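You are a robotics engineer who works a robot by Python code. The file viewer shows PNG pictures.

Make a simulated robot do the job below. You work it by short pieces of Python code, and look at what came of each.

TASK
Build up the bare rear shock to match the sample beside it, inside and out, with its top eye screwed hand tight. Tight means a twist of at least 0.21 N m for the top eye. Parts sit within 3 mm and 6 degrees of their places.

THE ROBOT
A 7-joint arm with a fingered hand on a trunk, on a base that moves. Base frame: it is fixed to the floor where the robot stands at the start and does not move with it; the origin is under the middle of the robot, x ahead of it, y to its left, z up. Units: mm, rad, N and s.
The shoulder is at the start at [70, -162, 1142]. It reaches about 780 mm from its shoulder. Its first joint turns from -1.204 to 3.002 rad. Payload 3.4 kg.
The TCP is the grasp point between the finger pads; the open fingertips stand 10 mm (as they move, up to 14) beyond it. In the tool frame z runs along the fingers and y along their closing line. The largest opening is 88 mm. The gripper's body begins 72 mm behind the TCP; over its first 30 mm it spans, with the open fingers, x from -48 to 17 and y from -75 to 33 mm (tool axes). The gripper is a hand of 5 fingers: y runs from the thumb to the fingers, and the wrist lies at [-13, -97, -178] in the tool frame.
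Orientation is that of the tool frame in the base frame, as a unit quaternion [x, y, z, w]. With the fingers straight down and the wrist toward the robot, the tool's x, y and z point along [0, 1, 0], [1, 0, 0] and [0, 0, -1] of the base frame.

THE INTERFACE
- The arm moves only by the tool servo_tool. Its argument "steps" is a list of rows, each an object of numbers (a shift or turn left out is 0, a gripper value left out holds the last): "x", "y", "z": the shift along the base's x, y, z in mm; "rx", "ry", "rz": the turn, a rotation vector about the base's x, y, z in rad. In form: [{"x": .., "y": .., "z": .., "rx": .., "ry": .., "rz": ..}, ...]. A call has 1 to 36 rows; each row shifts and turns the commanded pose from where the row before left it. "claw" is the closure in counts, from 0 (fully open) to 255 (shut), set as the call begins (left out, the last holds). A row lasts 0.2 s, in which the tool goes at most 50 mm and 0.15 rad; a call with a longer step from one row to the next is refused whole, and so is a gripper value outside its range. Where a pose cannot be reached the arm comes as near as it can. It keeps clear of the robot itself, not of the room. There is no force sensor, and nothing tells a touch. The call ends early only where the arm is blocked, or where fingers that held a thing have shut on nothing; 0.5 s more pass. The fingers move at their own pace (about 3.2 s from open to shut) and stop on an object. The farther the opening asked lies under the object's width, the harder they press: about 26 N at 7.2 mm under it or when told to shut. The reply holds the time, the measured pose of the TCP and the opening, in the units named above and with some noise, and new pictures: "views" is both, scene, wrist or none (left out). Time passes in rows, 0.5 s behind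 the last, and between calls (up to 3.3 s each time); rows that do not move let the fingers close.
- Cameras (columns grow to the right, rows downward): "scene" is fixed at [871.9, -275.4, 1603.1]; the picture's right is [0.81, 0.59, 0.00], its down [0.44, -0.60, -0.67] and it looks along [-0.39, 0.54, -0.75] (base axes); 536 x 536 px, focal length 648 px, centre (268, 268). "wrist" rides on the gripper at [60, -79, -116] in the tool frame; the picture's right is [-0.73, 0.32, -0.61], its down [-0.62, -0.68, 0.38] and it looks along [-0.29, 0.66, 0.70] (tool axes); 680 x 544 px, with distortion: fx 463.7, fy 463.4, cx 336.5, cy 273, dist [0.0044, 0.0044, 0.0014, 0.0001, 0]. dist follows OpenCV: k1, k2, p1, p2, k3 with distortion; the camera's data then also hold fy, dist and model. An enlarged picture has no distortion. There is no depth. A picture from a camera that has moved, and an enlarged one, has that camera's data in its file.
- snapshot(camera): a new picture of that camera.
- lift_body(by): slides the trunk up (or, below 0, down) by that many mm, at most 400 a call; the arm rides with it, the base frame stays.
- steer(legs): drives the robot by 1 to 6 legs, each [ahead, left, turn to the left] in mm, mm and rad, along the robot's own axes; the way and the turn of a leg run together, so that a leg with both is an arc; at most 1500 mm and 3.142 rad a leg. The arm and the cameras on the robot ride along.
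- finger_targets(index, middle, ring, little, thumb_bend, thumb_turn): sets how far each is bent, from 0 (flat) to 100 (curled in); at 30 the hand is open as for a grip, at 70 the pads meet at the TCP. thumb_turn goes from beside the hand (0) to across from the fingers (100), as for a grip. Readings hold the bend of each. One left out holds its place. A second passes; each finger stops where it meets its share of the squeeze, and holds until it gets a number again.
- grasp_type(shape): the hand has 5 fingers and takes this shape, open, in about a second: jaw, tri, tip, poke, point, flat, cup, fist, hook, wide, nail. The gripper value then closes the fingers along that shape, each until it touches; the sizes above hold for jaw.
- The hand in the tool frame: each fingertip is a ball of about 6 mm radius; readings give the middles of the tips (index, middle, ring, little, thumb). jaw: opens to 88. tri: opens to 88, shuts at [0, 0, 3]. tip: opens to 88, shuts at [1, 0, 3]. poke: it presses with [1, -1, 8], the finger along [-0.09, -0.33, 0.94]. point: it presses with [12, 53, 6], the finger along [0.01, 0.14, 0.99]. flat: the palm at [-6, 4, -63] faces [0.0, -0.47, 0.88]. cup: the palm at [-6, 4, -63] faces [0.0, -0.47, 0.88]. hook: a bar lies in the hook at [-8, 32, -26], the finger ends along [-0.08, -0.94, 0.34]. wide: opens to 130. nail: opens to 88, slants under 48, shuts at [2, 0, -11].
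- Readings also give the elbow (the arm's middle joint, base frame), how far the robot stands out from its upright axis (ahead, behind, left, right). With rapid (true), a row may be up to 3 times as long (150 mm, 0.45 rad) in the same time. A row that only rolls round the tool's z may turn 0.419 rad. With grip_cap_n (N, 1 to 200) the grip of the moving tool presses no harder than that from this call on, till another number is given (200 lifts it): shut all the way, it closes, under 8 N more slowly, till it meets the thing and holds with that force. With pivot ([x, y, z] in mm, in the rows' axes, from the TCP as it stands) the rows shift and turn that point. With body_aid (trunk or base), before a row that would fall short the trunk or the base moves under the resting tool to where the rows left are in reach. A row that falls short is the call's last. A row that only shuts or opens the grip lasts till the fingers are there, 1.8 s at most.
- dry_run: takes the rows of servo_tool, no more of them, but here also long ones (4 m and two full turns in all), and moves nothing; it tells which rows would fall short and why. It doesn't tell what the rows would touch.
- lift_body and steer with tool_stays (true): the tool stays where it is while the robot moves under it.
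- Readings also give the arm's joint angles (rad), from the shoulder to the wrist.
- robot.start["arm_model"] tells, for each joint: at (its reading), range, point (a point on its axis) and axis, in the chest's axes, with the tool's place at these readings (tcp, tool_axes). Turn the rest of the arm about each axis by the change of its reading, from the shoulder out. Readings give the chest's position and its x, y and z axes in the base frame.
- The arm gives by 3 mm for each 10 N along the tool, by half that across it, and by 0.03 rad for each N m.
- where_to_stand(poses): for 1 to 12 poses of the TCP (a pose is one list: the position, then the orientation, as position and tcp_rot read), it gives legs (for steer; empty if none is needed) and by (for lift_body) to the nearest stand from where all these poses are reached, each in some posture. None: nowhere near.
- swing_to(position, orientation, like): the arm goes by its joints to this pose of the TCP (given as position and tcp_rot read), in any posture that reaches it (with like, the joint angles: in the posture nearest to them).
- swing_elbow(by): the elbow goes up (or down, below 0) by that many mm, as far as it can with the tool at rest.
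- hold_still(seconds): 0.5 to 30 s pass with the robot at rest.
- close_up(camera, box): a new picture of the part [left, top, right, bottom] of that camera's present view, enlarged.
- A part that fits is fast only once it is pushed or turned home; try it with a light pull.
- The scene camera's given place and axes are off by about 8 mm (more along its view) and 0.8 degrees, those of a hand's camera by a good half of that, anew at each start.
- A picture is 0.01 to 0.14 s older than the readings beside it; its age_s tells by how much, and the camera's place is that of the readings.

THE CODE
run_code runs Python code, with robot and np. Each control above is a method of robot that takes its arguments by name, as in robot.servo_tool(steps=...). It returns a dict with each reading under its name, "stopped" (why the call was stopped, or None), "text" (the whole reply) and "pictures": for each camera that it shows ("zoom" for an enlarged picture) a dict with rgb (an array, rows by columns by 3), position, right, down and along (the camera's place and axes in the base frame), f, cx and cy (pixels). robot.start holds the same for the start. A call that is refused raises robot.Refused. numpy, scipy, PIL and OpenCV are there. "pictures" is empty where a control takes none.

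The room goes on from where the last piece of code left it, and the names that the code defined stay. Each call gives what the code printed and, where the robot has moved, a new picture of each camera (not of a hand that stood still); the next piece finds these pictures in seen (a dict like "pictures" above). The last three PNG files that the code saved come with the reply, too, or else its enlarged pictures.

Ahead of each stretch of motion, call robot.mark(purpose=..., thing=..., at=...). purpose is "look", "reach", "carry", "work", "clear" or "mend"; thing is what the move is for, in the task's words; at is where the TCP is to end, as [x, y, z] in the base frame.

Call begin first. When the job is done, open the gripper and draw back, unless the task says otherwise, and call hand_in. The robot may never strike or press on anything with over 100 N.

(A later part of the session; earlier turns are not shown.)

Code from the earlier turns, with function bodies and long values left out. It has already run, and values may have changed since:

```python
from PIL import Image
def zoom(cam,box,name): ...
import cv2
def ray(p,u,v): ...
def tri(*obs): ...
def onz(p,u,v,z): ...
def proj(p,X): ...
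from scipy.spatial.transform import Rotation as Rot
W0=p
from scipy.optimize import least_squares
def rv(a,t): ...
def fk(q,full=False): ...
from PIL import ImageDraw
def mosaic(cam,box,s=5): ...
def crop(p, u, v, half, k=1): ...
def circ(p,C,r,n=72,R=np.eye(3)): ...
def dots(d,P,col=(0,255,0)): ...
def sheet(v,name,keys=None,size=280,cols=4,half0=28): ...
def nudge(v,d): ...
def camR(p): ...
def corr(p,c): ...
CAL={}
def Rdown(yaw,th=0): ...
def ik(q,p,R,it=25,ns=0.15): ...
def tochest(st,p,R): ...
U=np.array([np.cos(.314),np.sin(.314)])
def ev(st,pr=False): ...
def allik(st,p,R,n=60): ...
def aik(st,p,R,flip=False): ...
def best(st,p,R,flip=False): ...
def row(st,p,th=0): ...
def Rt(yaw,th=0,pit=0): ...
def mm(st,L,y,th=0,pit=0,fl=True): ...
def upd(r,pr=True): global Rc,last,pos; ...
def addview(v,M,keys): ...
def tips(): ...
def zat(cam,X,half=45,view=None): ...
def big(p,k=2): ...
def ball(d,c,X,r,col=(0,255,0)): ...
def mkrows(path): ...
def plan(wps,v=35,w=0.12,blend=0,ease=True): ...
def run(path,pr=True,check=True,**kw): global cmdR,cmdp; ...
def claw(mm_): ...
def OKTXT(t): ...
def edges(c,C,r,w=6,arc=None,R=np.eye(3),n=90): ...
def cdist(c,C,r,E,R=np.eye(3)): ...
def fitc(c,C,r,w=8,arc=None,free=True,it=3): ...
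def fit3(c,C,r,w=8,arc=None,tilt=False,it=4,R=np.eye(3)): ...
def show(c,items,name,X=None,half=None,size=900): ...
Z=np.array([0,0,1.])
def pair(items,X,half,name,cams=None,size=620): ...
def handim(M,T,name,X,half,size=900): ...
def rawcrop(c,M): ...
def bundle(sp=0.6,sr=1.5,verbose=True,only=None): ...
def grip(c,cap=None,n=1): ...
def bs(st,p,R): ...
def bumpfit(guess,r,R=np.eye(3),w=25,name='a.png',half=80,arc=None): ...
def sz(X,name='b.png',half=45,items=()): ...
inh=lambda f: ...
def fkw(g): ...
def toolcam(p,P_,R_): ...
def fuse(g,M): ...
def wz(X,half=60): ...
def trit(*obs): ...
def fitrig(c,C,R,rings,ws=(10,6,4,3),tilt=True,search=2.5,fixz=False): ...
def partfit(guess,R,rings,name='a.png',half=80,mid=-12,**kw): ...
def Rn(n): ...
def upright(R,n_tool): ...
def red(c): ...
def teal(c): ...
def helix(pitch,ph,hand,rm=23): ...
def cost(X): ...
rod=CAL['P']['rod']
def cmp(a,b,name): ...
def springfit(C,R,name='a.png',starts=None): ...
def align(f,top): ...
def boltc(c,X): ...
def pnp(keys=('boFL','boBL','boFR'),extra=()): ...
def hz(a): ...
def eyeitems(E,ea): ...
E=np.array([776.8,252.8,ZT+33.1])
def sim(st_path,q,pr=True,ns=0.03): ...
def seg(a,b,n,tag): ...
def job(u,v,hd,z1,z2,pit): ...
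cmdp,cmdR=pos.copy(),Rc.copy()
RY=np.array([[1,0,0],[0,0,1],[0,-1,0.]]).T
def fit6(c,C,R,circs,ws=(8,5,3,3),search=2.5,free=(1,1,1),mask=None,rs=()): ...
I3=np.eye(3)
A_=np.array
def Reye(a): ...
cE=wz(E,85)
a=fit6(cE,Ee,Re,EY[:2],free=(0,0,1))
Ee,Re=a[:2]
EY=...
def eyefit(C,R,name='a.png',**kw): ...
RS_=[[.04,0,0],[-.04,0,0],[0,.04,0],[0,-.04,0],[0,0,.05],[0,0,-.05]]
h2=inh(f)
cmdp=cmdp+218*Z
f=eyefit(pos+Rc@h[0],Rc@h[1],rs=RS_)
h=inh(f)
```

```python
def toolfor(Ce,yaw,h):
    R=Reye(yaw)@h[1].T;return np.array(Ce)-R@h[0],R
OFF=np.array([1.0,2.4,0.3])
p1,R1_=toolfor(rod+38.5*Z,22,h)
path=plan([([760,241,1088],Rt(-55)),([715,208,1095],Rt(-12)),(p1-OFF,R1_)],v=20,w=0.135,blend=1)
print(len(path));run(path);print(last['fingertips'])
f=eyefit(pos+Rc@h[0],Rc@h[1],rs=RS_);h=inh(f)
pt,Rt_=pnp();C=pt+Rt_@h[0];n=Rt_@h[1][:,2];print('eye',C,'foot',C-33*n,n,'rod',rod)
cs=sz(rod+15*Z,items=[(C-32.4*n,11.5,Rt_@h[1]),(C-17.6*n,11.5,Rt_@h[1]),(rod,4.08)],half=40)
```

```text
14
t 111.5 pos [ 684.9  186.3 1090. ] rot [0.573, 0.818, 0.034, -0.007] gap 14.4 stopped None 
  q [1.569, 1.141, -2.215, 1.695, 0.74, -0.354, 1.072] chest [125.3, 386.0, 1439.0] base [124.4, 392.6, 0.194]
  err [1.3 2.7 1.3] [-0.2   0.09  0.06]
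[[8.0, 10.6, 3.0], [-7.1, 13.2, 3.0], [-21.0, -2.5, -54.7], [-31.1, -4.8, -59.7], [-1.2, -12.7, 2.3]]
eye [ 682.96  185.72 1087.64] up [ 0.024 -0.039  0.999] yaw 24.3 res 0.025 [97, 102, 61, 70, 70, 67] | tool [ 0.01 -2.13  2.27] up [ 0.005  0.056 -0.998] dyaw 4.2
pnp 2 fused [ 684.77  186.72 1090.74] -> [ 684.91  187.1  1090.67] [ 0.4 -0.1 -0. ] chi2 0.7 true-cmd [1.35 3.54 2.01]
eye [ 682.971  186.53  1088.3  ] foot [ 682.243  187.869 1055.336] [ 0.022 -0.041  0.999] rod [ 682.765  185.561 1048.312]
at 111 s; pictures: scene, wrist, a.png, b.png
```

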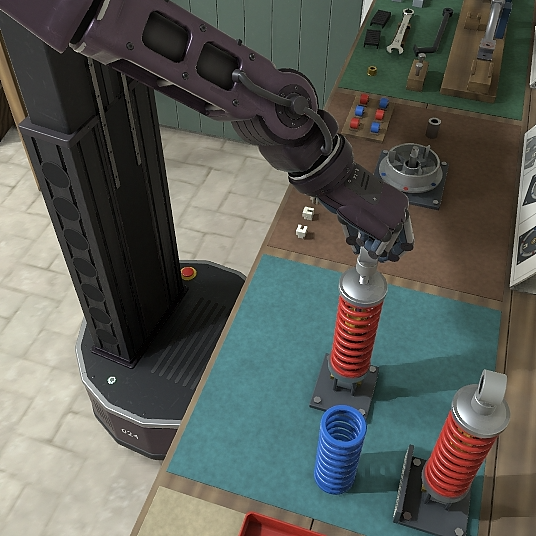

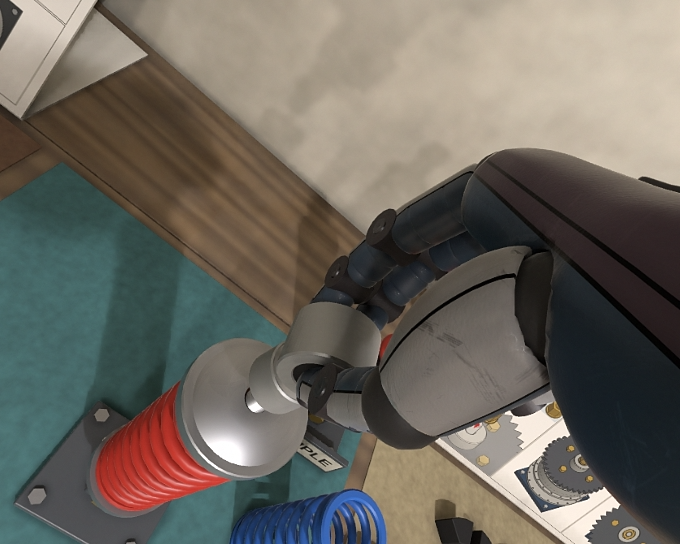

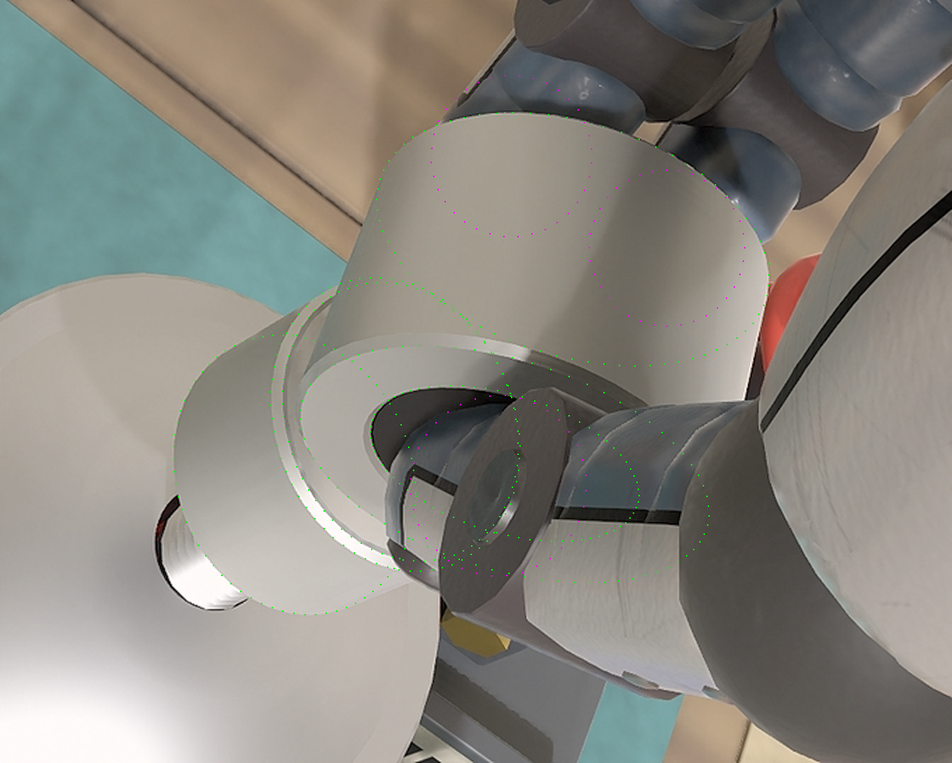

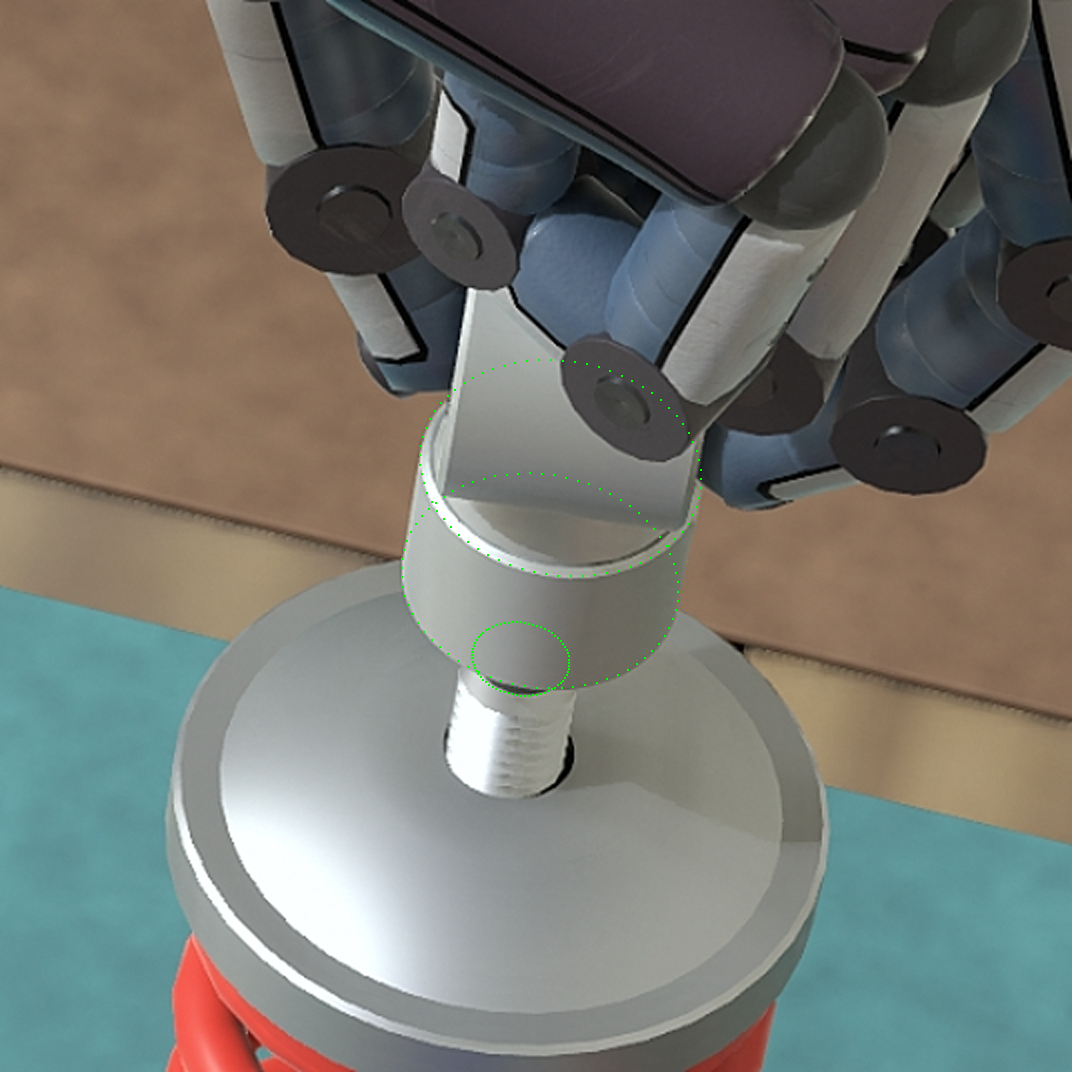

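```python
def status(name='a.png',sname='b.png',guess=None):
    global h,f,pt,Rt_,Ce,Re
    g=guess or (pos+Rc@h[0],Rc@h[1])
    f=eyefit(g[0],g[1],rs=RS_,name=name);h=inh(f)
    pt,Rt_=pnp();Ce=pt+Rt_@h[0];Re=Rt_@h[1];n=Re[:,2]
    print('  eye-rod',(Ce-rod).round(2),'foot-rod',(Ce-33*n-rod).round(2),'n',n,'yaw',round(np.degrees(np.arctan2(Re[1,1],Re[0,1])),1),'gap to cap',round(Ce[2]-33-1036.2,2),'tips',[last['fingertips'][i] for i in(0,1,4)])
    if sname:
        c=big(corr(zat('scene',rod+8*Z,40),CAL['S']),1.5);show(c,[(Ce-32.4*n,11.5,Re),(Ce-17.6*n,11.5,Re)],sname)
def aligned(footz):
    dR=Rot.from_rotvec(np.cross(Re[:,2],Z)).as_matrix();foot=Ce-33*Re[:,2]
    newt=np.r_[rod[:2],footz]-dR@(foot-pt)
    return cmdp+newt-pt,dR@cmdR
p1,R1_=aligned(1052.)
run([(p1,R1_),(p1-2*Z,R1_),(p1-3.2*Z,R1_)]);status()
```

```text
Traceback (most recent call last):
  File "code74", line 14, in <module>
    p1,R1_=aligned(1052.)
           ~~~~~~~^^^^^^^
  File "code74", line 11, in aligned
    dR=Rot.from_rotvec(np.cross(Re[:,2],Z)).as_matrix();foot=Ce-33*Re[:,2]
                                                             ^^
NameError: name 'Ce' is not defined
at 111 s; pictures: none, as the robot has not moved
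```

```python
Ce=pt+Rt_@h[0];Re=Rt_@h[1]
p1,R1_=aligned(1052.);print(p1-cmdp,np.degrees(Rot.from_matrix(R1_@cmdR.T).as_rotvec()))
run([(p1,R1_),(p1-2*Z,R1_),(p1-3.0*Z,R1_)]);status()
```

```text
[-0.258 -0.873 -3.283] [-2.324 -1.265 -0.   ]
t 112.3 pos [ 682.5  186.1 1083.9] rot [0.573, 0.819, 0.026, 0.014] gap 14.4 stopped None 
  q [1.513, 1.147, -2.161, 1.71, 0.635, -0.403, 1.124] chest [125.3, 385.9, 1439.0] base [124.4, 392.6, 0.194]
  err [-0.8  3.4  1.5] [-0.01 -0.09  0.05]
eye [ 680.63  185.46 1081.48] up [-0.001 -0.003  1.   ] yaw 24.3 res 0.025 [105, 101, 61, 72, 70, 68] | tool [ 0.02 -2.12  2.3 ] up [ 0.005  0.057 -0.998] dyaw 4.2
pnp 2 fused [ 683.16  185.52 1084.09] -> [ 683.69  185.77 1084.23] [ 0.3 -0.6  0. ] chi2 1.4 true-cmd [0.39 3.08 1.86]
  eye-rod [-0.94 -0.43 33.5 ] foot-rod [-0.91 -0.33  0.5 ] n [-0.001 -0.003  1.   ] yaw 24.3 gap to cap 12.61 tips [[8.0, 10.6, 3.0], [-7.1, 13.2, 3.0], [-1.2, -12.7, 2.3]]
at 112 s; pictures: scene, wrist, a.png, b.png
```

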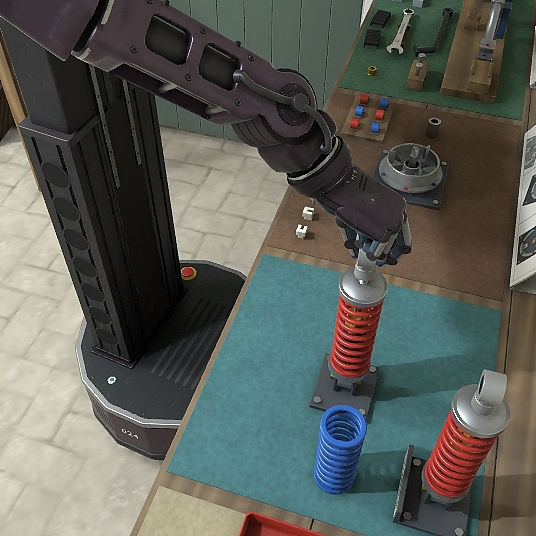

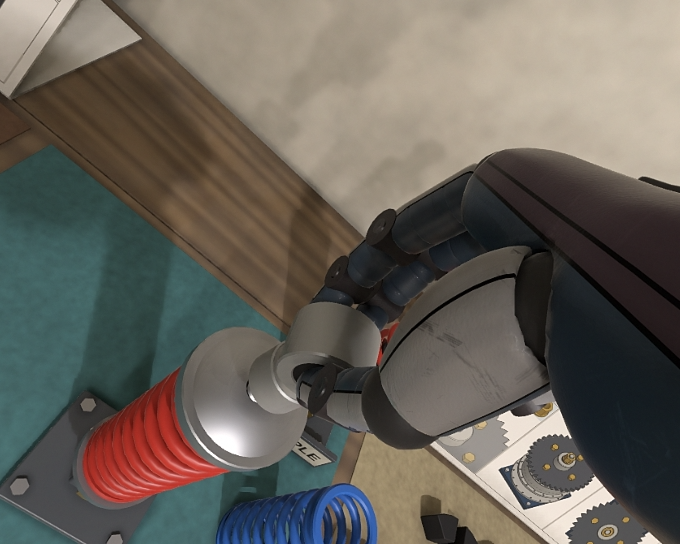

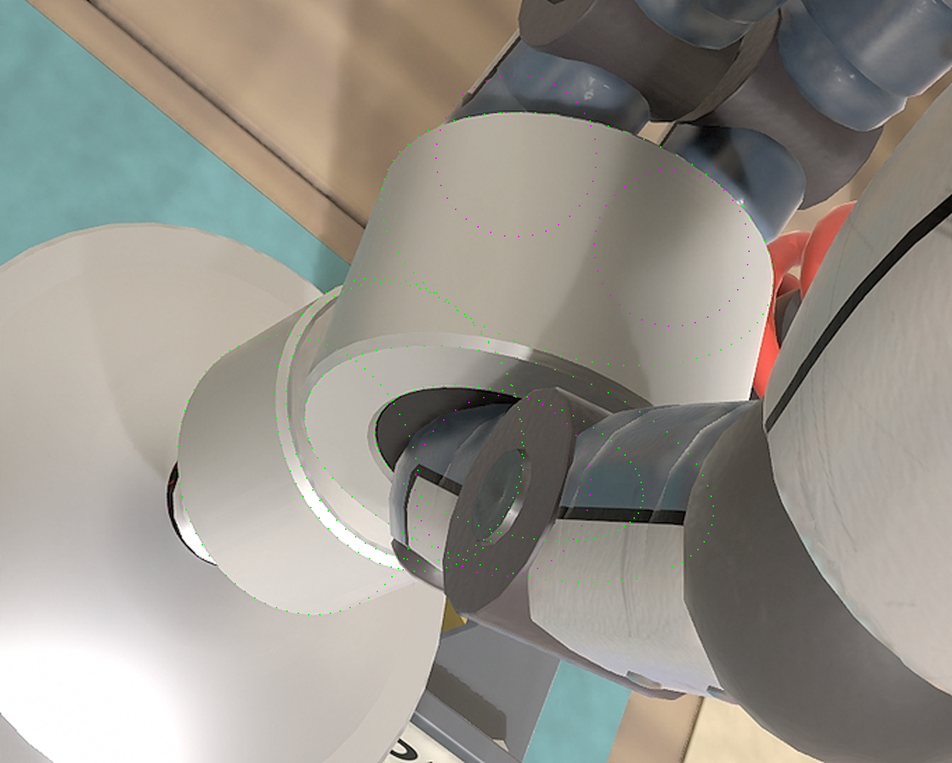

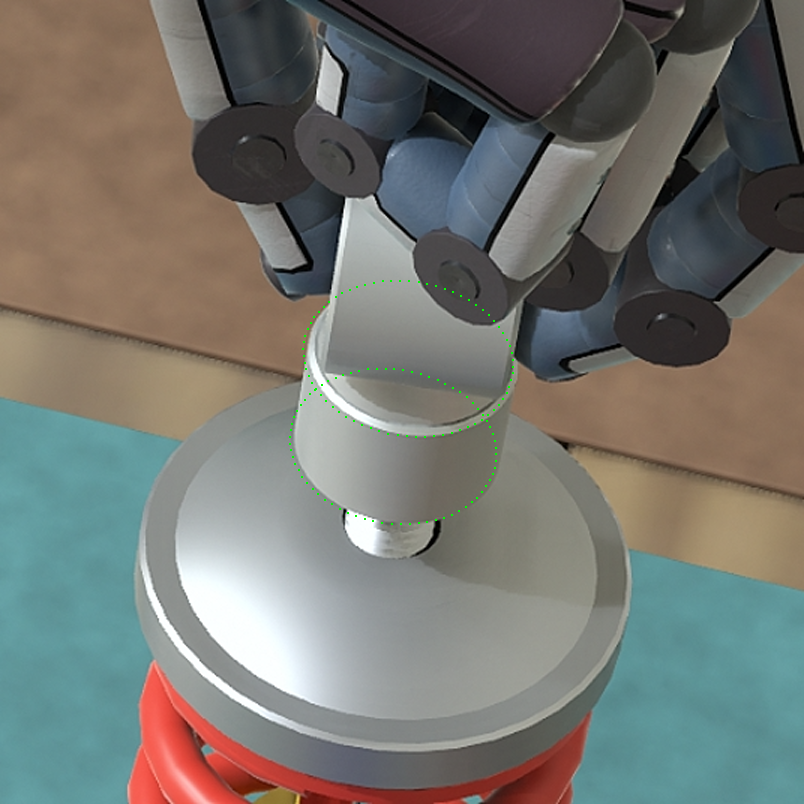

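```python
p1=cmdp+[0.9,0.35,0]
run([(p1-0.5*Z,cmdR),(p1-2.5*Z,cmdR),(p1-5*Z,cmdR)]);status()
```

```text
t 113.1 pos [ 683.8  186.3 1079.7] rot [0.573, 0.819, 0.025, 0.012] gap 14.3 stopped None 
  q [1.489, 1.136, -2.147, 1.696, 0.618, -0.398, 1.14] chest [125.3, 385.9, 1439.0] base [124.4, 392.6, 0.194]
  err [-0.4  3.3  2.3] [0.03 0.16 0.05]
eye [ 681.83  186.14 1077.23] up [0.005 0.033 0.999] yaw 20.0 res 0.025 [119, 105, 63, 71, 71, 70] | tool [ 0.5  -2.04  2.37] up [ 0.038  0.071 -0.997] dyaw -0.1
pnp 2 fused [ 684.24  187.05 1079.62] -> [ 684.88  186.85 1079.63] [-0.2 -0.6 -0.2] chi2 1.8 true-cmd [0.68 3.81 2.26]
  eye-rod [ 0.16  1.13 28.84] foot-rod [ 0.07  0.05 -4.15] n [0.003 0.033 0.999] yaw 20.0 gap to cap 7.95 tips [[7.2, 12.0, 3.4], [-6.2, 11.7, 3.4], [0.7, -13.0, 1.0]]
at 113 s; pictures: scene, wrist, a.png, b.png
```

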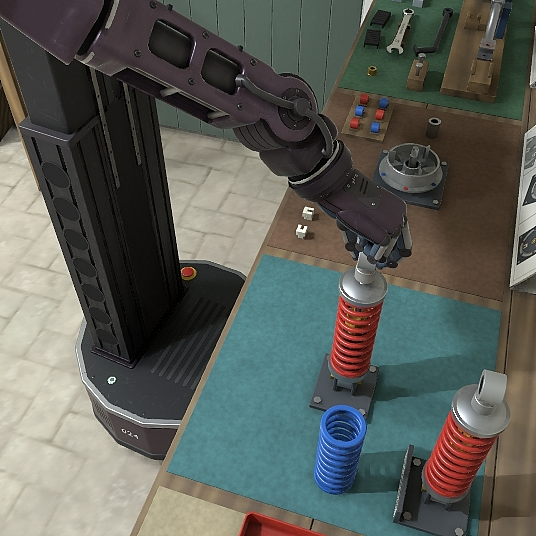

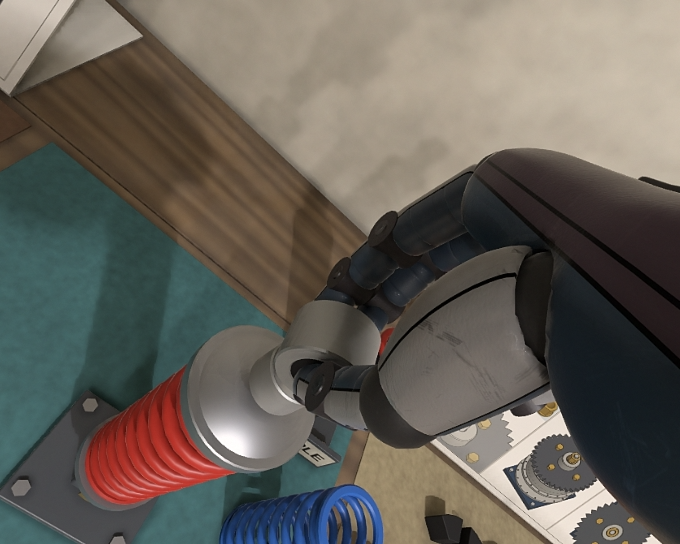

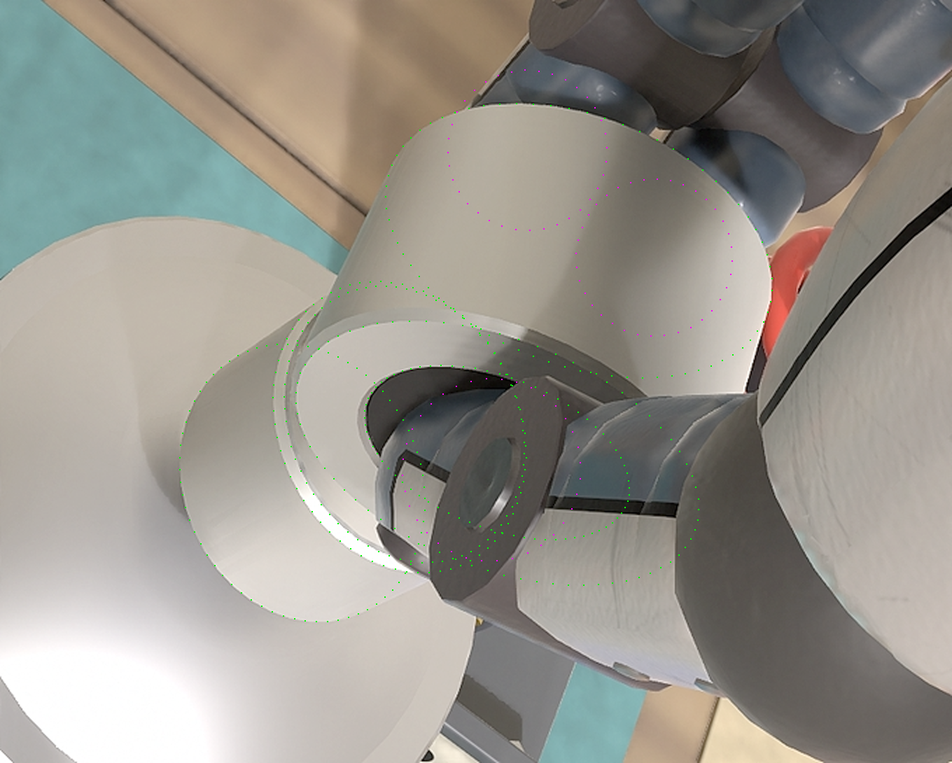

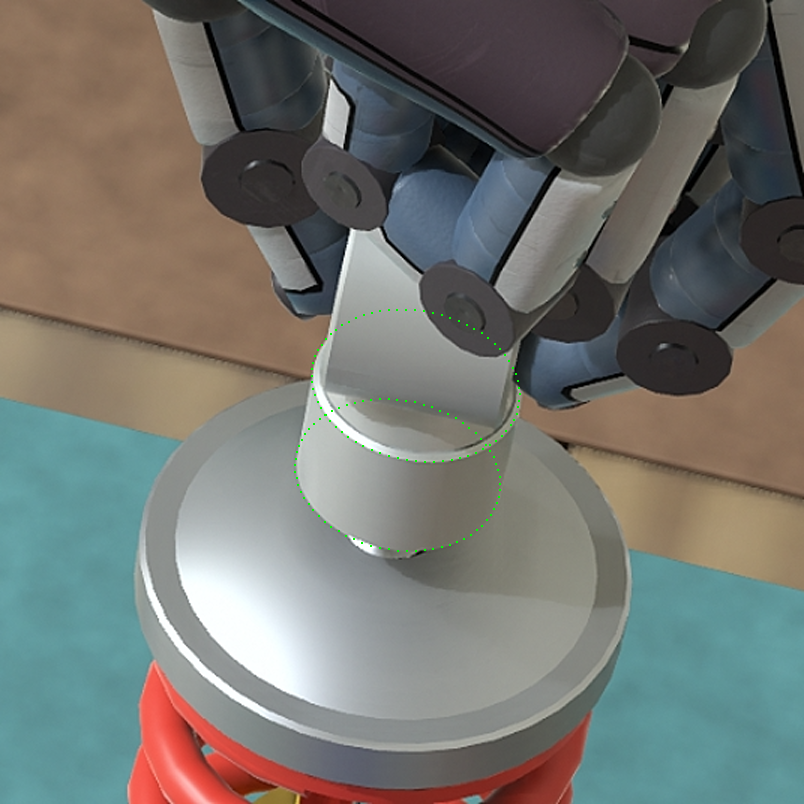

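```python
p1=cmdp+[-0.1,-1.0,0]
run([(p1-1*Z,cmdR),(p1-3*Z,cmdR)]);status(sname=None)
```

```text
t 113.8 pos [ 683.7  186.8 1077.1] rot [0.573, 0.819, 0.026, 0.014] gap 14.3 stopped None 
  q [1.48, 1.136, -2.143, 1.688, 0.611, -0.393, 1.143] chest [124.5, 386.9, 1439.9] base [124.4, 392.6, 0.194]
  err [-0.4  4.8  2.7] [-0.01 -0.09  0.05]
eye [ 681.91  186.23 1075.04] up [-0.  0.  1.] yaw 21.1 res 0.025 [108, 106, 63, 71, 71, 68] | tool [ 0.07 -2.    1.95] up [ 0.007  0.058 -0.998] dyaw 1.0
pnp 2 fused [ 684.06  186.01 1077.72] -> [ 684.5   186.19 1077.78] [ 0.2 -0.4  0.1] chi2 0.9 true-cmd [0.4  4.14 3.41]
  eye-rod [-0.06  0.06 27.4 ] foot-rod [-0.04  0.06 -5.6 ] n [-0.001 -0.     1.   ] yaw 21.1 gap to cap 6.52 tips [[7.2, 12.0, 3.4], [-6.2, 11.7, 3.4], [0.3, -12.1, 2.2]]
at 114 s; pictures: scene, wrist, a.png
```

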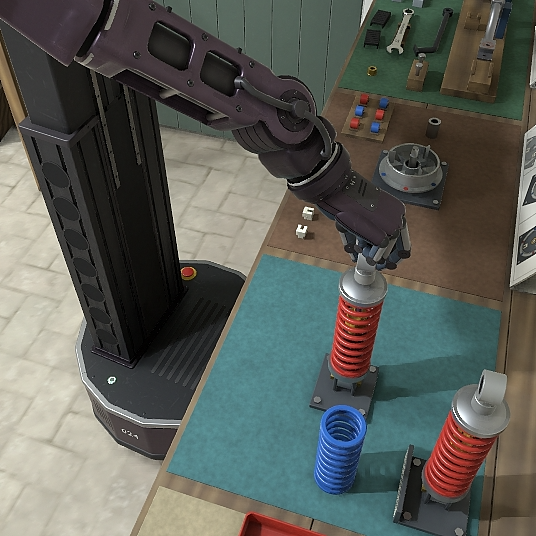

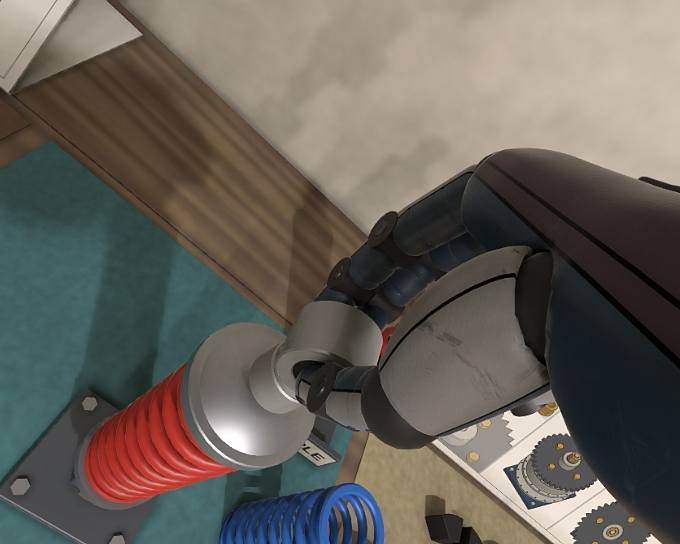

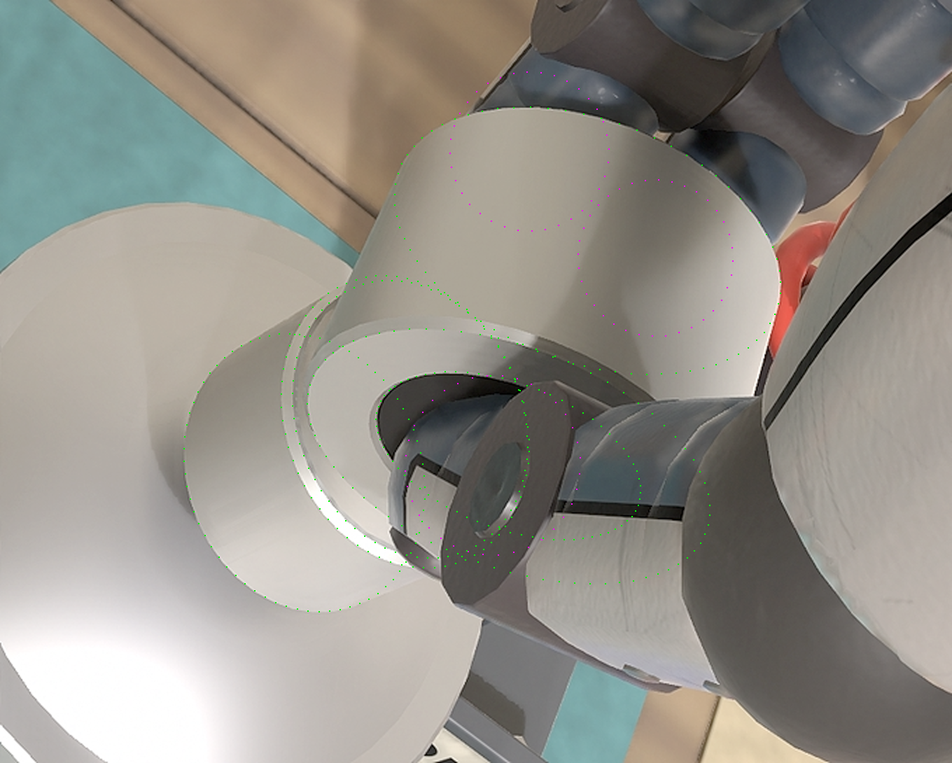

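```python
OFF=np.array([0.6,3.2,1.8]);AXC=rod-OFF
def pose_at(yaw,ez,hh):
    R=Reye(yaw)@hh[1].T;return np.r_[AXC[:2],ez-OFF[2]]-R@hh[0],R
def hfor(pit):
    return (np.array([0,-1.8,2.3-0.2*pit]),Rt(0,0,pit).T@Reye(0))
h0=(h[0],cmdR.T@Reye(21.1))
for y in(-62,-67,-72,-77):
    path=[pose_at(a,1074,h0) for a in np.linspace(21.1,y,13)[1:]]
    print(y,robot.dry_run(steps=mkrows(path))['text'].split('\n')[0])
base=[pose_at(a,1074,h0) for a in np.linspace(21.1,-65,7)[1:]]
for pit in(0,3,6):
  for y in(108,116,124):
    path=base+[pose_at(a,1074,hfor(pit)) for a in np.r_[np.linspace(-65,y,13)[1:],np.linspace(y,y-180,13)[1:]]]
    print(pit,y,robot.dry_run(steps=mkrows(path))['text'].split('\n')[0])
```

```text
-62 every row is in reach
-67 every row is in reach
-72 every row is in reach
-77 every row is in reach
0 108 every row is in reach
0 116 every row is in reach
0 124 would fall short: row 18 (row 18: joint 5, 6 at its end (1 is at the shoulder); short by 1.0 mm and 0.052 rad; another posture of the arm reaches the last pose; with body_aid the robot looks for a place from which the rows are in reach)
3 108 every row is in reach
3 116 every row is in reach
3 124 every row is in reach
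6 108 every row is in reach
6 116 every row is in reach
6 124 every row is in reach
at 114 s; pictures: scene, wrist
```

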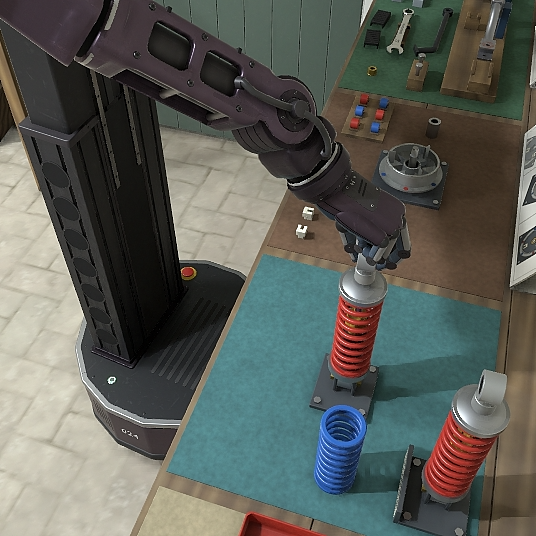

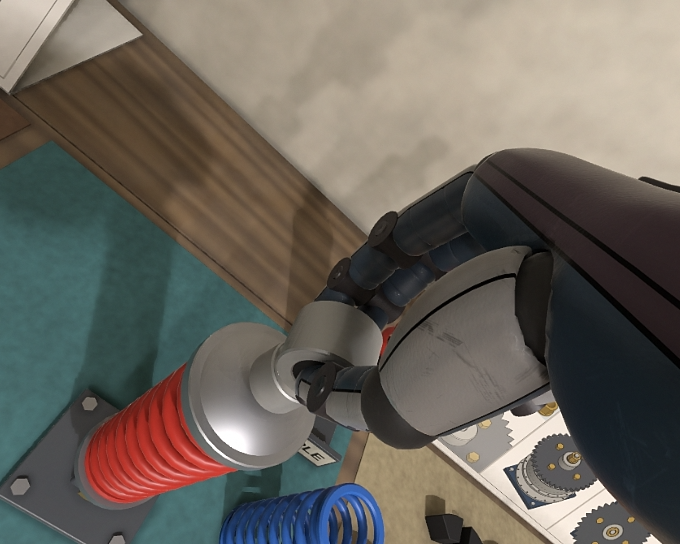

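```python
robot.mark(purpose='work',thing='top eye',at=[float(rod[0]),float(rod[1]),1076.])
def ease(n):
    st=np.r_[0.4,0.75,np.ones(n-4),0.75,0.4];return np.cumsum(st)/st.sum()
path=[pose_at(21.1-95*s,1074.5-0.8*s,h0) for s in ease(14)]
print(path[0][0]-cmdp)
run(path);status()
```

```text
[-0.111  0.787  0.362]
t 117.0 pos [ 683.9  184.2 1077.6] rot [0.991, 0.133, 0.008, 0.027] gap 13.9 stopped None 
  q [1.552, 0.653, -2.257, 1.491, 1.117, -1.415, 2.545] chest [125.0, 387.4, 1439.5] base [124.4, 392.6, 0.194]
  err [1.3 3.7 3.6] [ 0.11 -0.04  0.29]
eye [ 683.45  185.93 1076.04] up [-0.003  0.003  1.   ] yaw -70.2 res 0.025 [104, 90, 61, 71, 72, 67] | tool [ 0.01 -1.87  1.46] up [ 0.007  0.052 -0.999] dyaw 4.5
pnp 1 fused [ 683.37  183.62 1077.34] -> [ 683.17  184.02 1077.29] [0.4 0.2 0.1] chi2 0.7 true-cmd [0.6  3.5  3.34]
  eye-rod [-0.05  0.2  27.42] foot-rod [ 0.02  0.13 -5.58] n [-0.002  0.002  1.   ] yaw -70.1 gap to cap 6.53 tips [[7.0, 10.8, 2.2], [-8.1, 12.8, 2.3], [-0.4, -12.9, 2.6]]
at 117 s; pictures: scene, wrist, a.png, b.png
```

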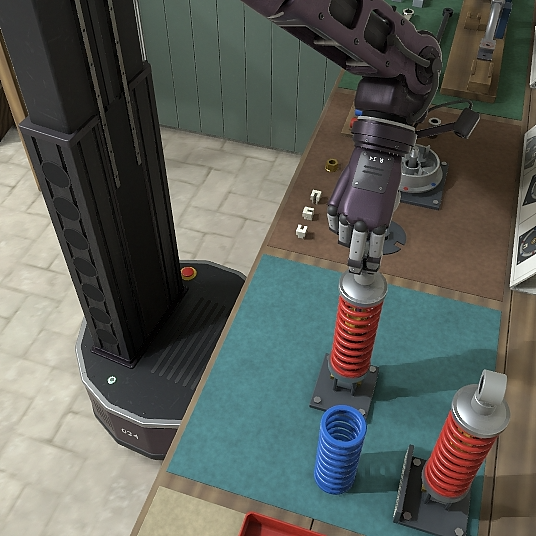

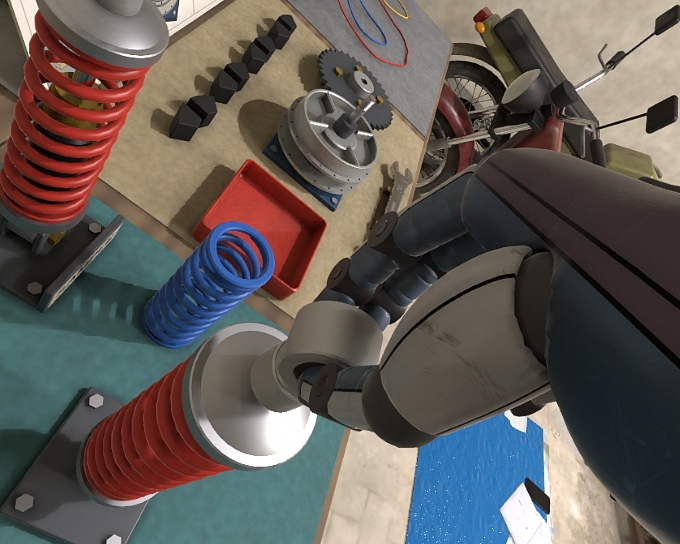

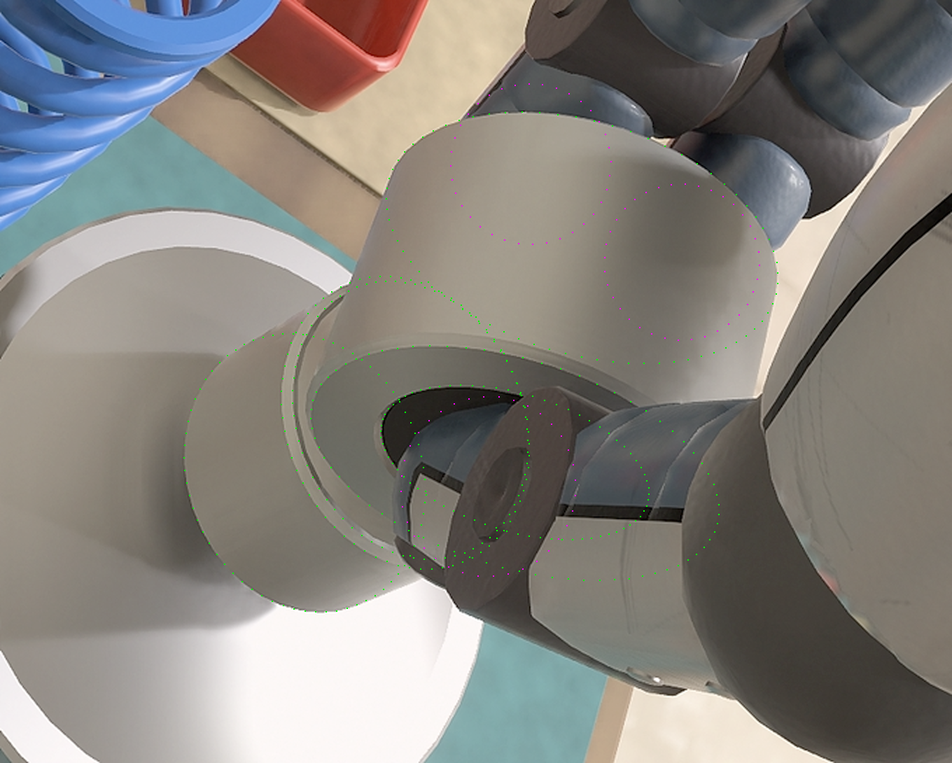

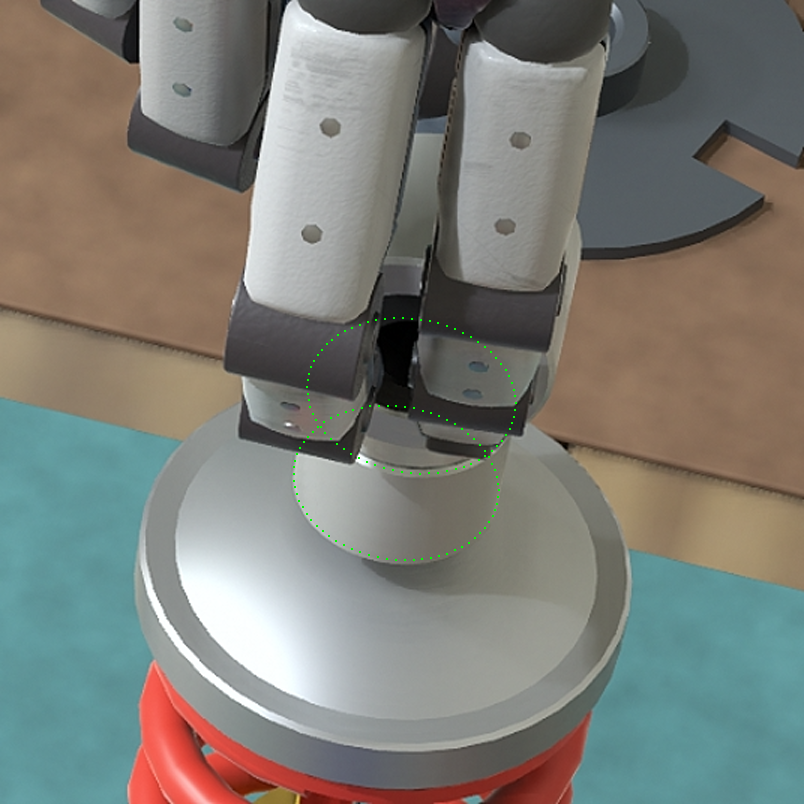

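```python
def scenez(z0):
    c=corr(zat('scene',rod+8*Z,45),CAL['S']);out=[]
    for dz,r_,arc in((-32.4,11.5,(10,180)),):
        z=z0
        for w in(5,3,3):
            Ed=edges(c,np.r_[rod[:2],z+dz],r_,w,arc,n=180)
            s=least_squares(lambda x:cdist(c,np.r_[rod[:2]+x[1]*U,x[0]+dz],r_,Ed),[z,0],loss='cauchy',f_scale=0.08);z=s.x[0]
        out.append((round(z-33-1036.2,2),round(s.x[1],2),round(float(np.median(np.abs(s.fun))),3),len(Ed)))
    return out
def wristgap():
    C0=np.r_[rod[:2],1036.2];z=zat('wrist',C0-6*Z,80,view=toolcam(W0,pt,Rt_));c=corr(toolcam(z,pt,Rt_),CAL['W'])
    a=fitrig(c,C0,np.eye(3),[(-6,23.94,(40,290)),(-6.7,28.0,(40,290))],tilt=False,ws=(4,3,3),search=1.0)
    return (a[0]-C0).round(2),round(Ce[2]-33-a[0][2],2),a[2:]
print(scenez(Ce[2]),wristgap())
```

```text
[(np.float64(6.08), np.float64(0.05), 0.041, 84)] (array([0.02, 0.27, 0.17]), np.float64(6.37), (0.027239001361319737, [113, 125]))
at 117 s; pictures: 508_zoom.png, 509_zoom.png
```

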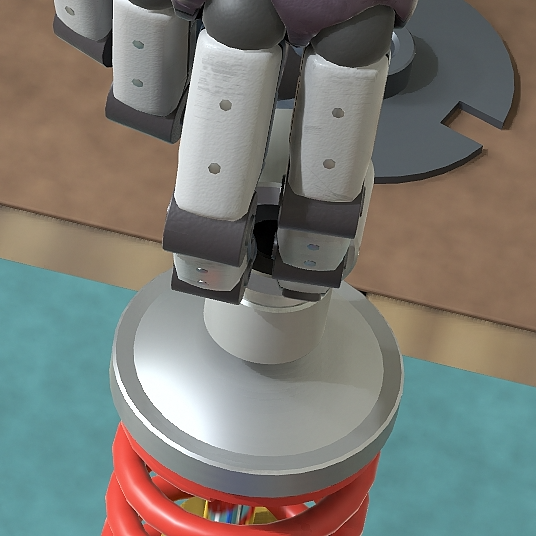

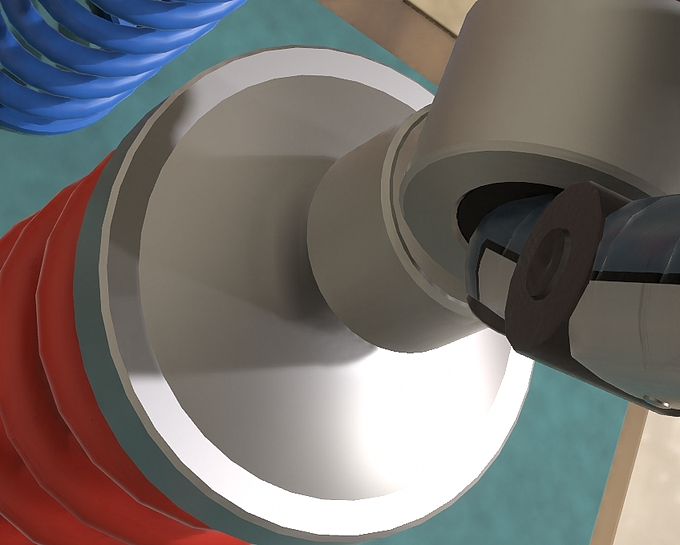

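```python
OFF=np.array([0.6,3.2,1.5]);AXC=rod-OFF
def hand_at(yaw,ez,yoff=-1.8,pit=0):
    R=Rt(yaw,0,pit);return np.r_[AXC[:2],ez-OFF[2]]-R@np.array([0,yoff,2.3]),R
def run2(path,**kw):
    try: return run(path,**kw)
    except robot.Refused as e:
        print('refused:',e);return run(path,rapid=True,**kw)
def back(y0,y1,ez,pit0=0,n=15):
    path=[(cmdp,cmdR)]+[hand_at(y0+(y1-y0)*s,ez,-1.8*abs(2*s-1)**3,pit0*max(0,1-3*s)) for s in ease(n)]
    return run2(path,claw=claw(47))
ez=1036.2+33+6.1;ey=-70.1
back(-74.6,ey+180-2,ez,-3.3)
status(guess=(np.r_[rod[:2],ez],Reye(ey+180)));print(scenez(Ce[2]))
```

```text
t 122.3 pos [ 682.5  187.7 1076.9] rot [-0.157, 0.988, 0.001, 0.0] gap 47.1 stopped None 
  q [1.244, 0.792, -1.709, 0.761, 2.344, -1.328, -1.955] chest [126.1, 387.1, 1440.1] base [124.4, 392.6, 0.194]
  err [0.9 3.6 0.8] [0.11 0.02 0.16]
eye [ 682.44  184.91 1074.78] up [-0.002  0.001  1.   ] yaw 109.7 res 0.025 [179, 180, 60, 71, 72, 72] | tool [ 0.92 -2.64  2.11] up [ 0.001  0.003 -1.   ] dyaw 1.7
pnp 2 fused [ 682.68  187.43 1077.39] -> [ 682.45  188.35 1077.62] [ 1.   0.3 -0.5] chi2 4.2 true-cmd [0.84 4.28 1.52]
  eye-rod [-0.37  0.   27.18] foot-rod [-0.34  0.05 -5.82] n [-0.001 -0.001  1.   ] yaw 109.8 gap to cap 6.29 tips [[7.8, 29.5, 2.9], [-8.5, 29.0, 2.8], [0.1, -30.5, 1.9]]
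[(np.float64(6.07), np.float64(0.05), 0.042, 84)]
at 122 s; pictures: scene, wrist, a.png, b.png
```

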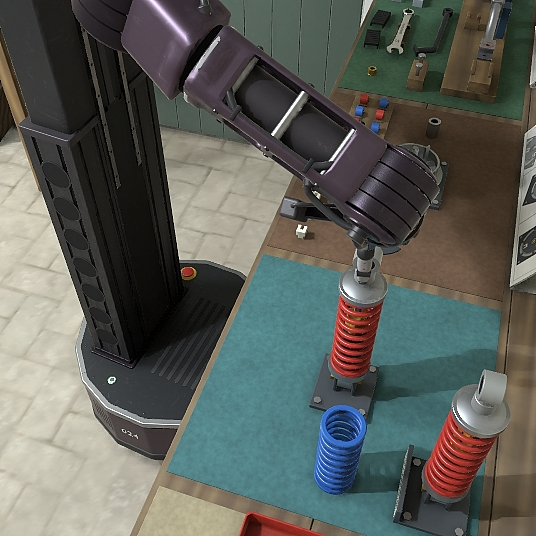

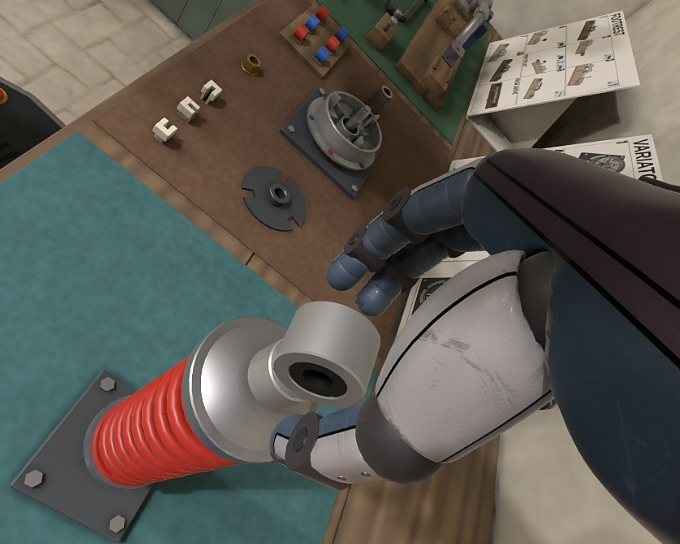

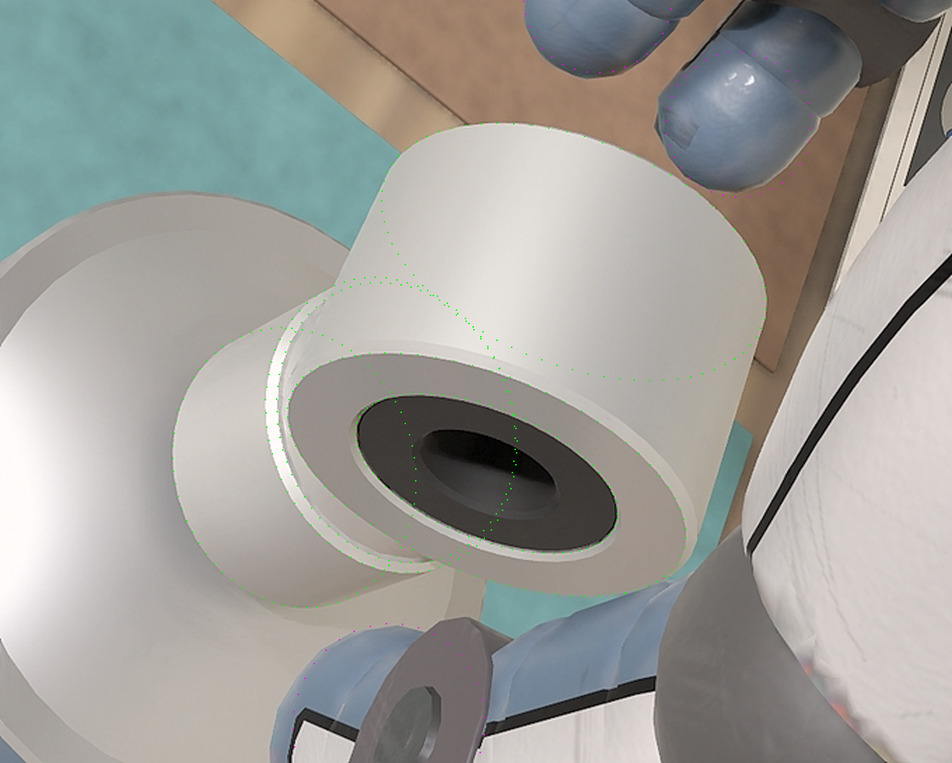

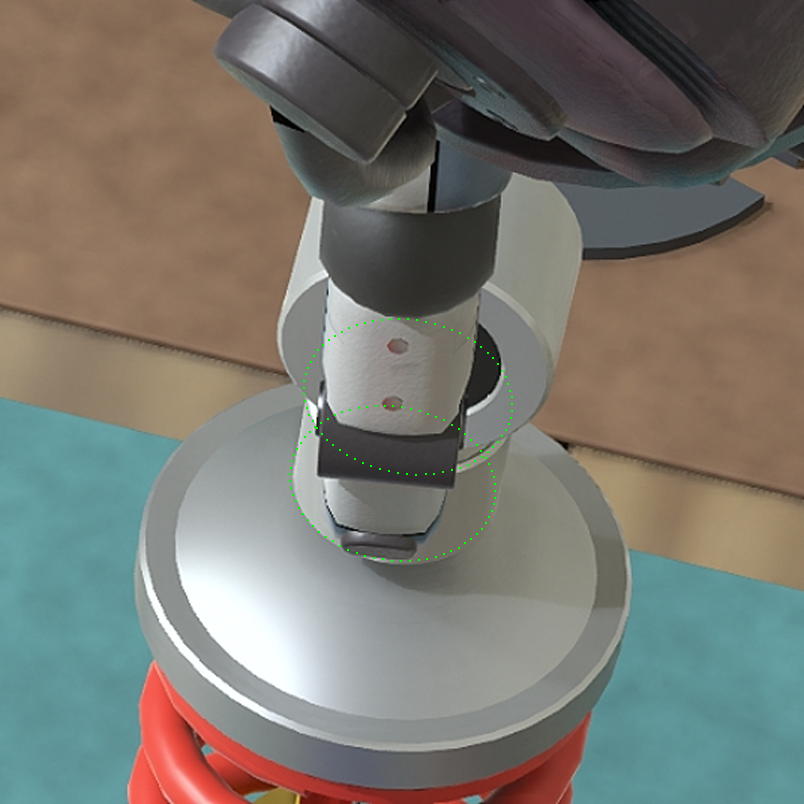

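```python
def hand_at(yaw,ez,yoff=-1.8,pit=0):
    o=np.array([np.interp(yaw,[-72,20,108],v) for v in([0.7,0.7,1.2],[2.9,3.4,4.3],[1.4,1.8,1.4])])
    R=Rt(yaw,0,pit);return np.r_[rod[:2],ez]-o-R@np.array([0,yoff,2.3]),R
def stroke(y0,y1,ez,dz,cap=8,n=16,cl=8):
    path=[(cmdp,cmdR)]+[hand_at(y0+(y1-y0)*s,ez-0.5-dz*s) for s in ease(n)]
    return run2(path,claw=claw(cl),grip_cap_n=cap)
stroke(107.9,-74,ez,0.9)
status(guess=(np.r_[rod[:2],ez-0.9],Reye(-71)));print(scenez(Ce[2]))
```

```text
t 127.5 pos [ 684.1  182.3 1075. ] rot [0.99, 0.14, 0.002, 0.002] gap 13.4 stopped None 
  q [1.52, 0.7, -2.182, 1.494, 1.096, -1.41, 2.485] chest [125.8, 386.6, 1440.2] base [124.4, 392.6, 0.194]
  err [1.5 1.4 0.2] [-0.2  -0.26  0.1 ]
eye [ 683.37  185.49 1073.36] up [-0.002 -0.     1.   ] yaw -71.3 res 0.025 [99, 91, 60, 71, 66, 70] | tool [ 0.18 -3.28  1.62] up [ 0.001  0.004 -1.   ] dyaw 2.6
pnp 3 fused [ 683.26  182.48 1075.79] -> [ 680.86  182.04 1071.2 ] [ -0.3   2.4 -17.1] chi2 1596.4 true-cmd [-1.7   1.11 -3.6 ]
  eye-rod [-2.59 -0.32 21.25] foot-rod [ -2.63  -0.35 -11.75] n [0.001 0.001 1.   ] yaw -72.2 gap to cap 0.36 tips [[6.3, 10.4, 3.8], [-7.5, 10.8, 3.6], [0.0, -13.9, 2.3]]
[(np.float64(0.92), np.float64(-0.11), 0.201, 61)]
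at 127 s; pictures: scene, wrist, a.png, b.png
```

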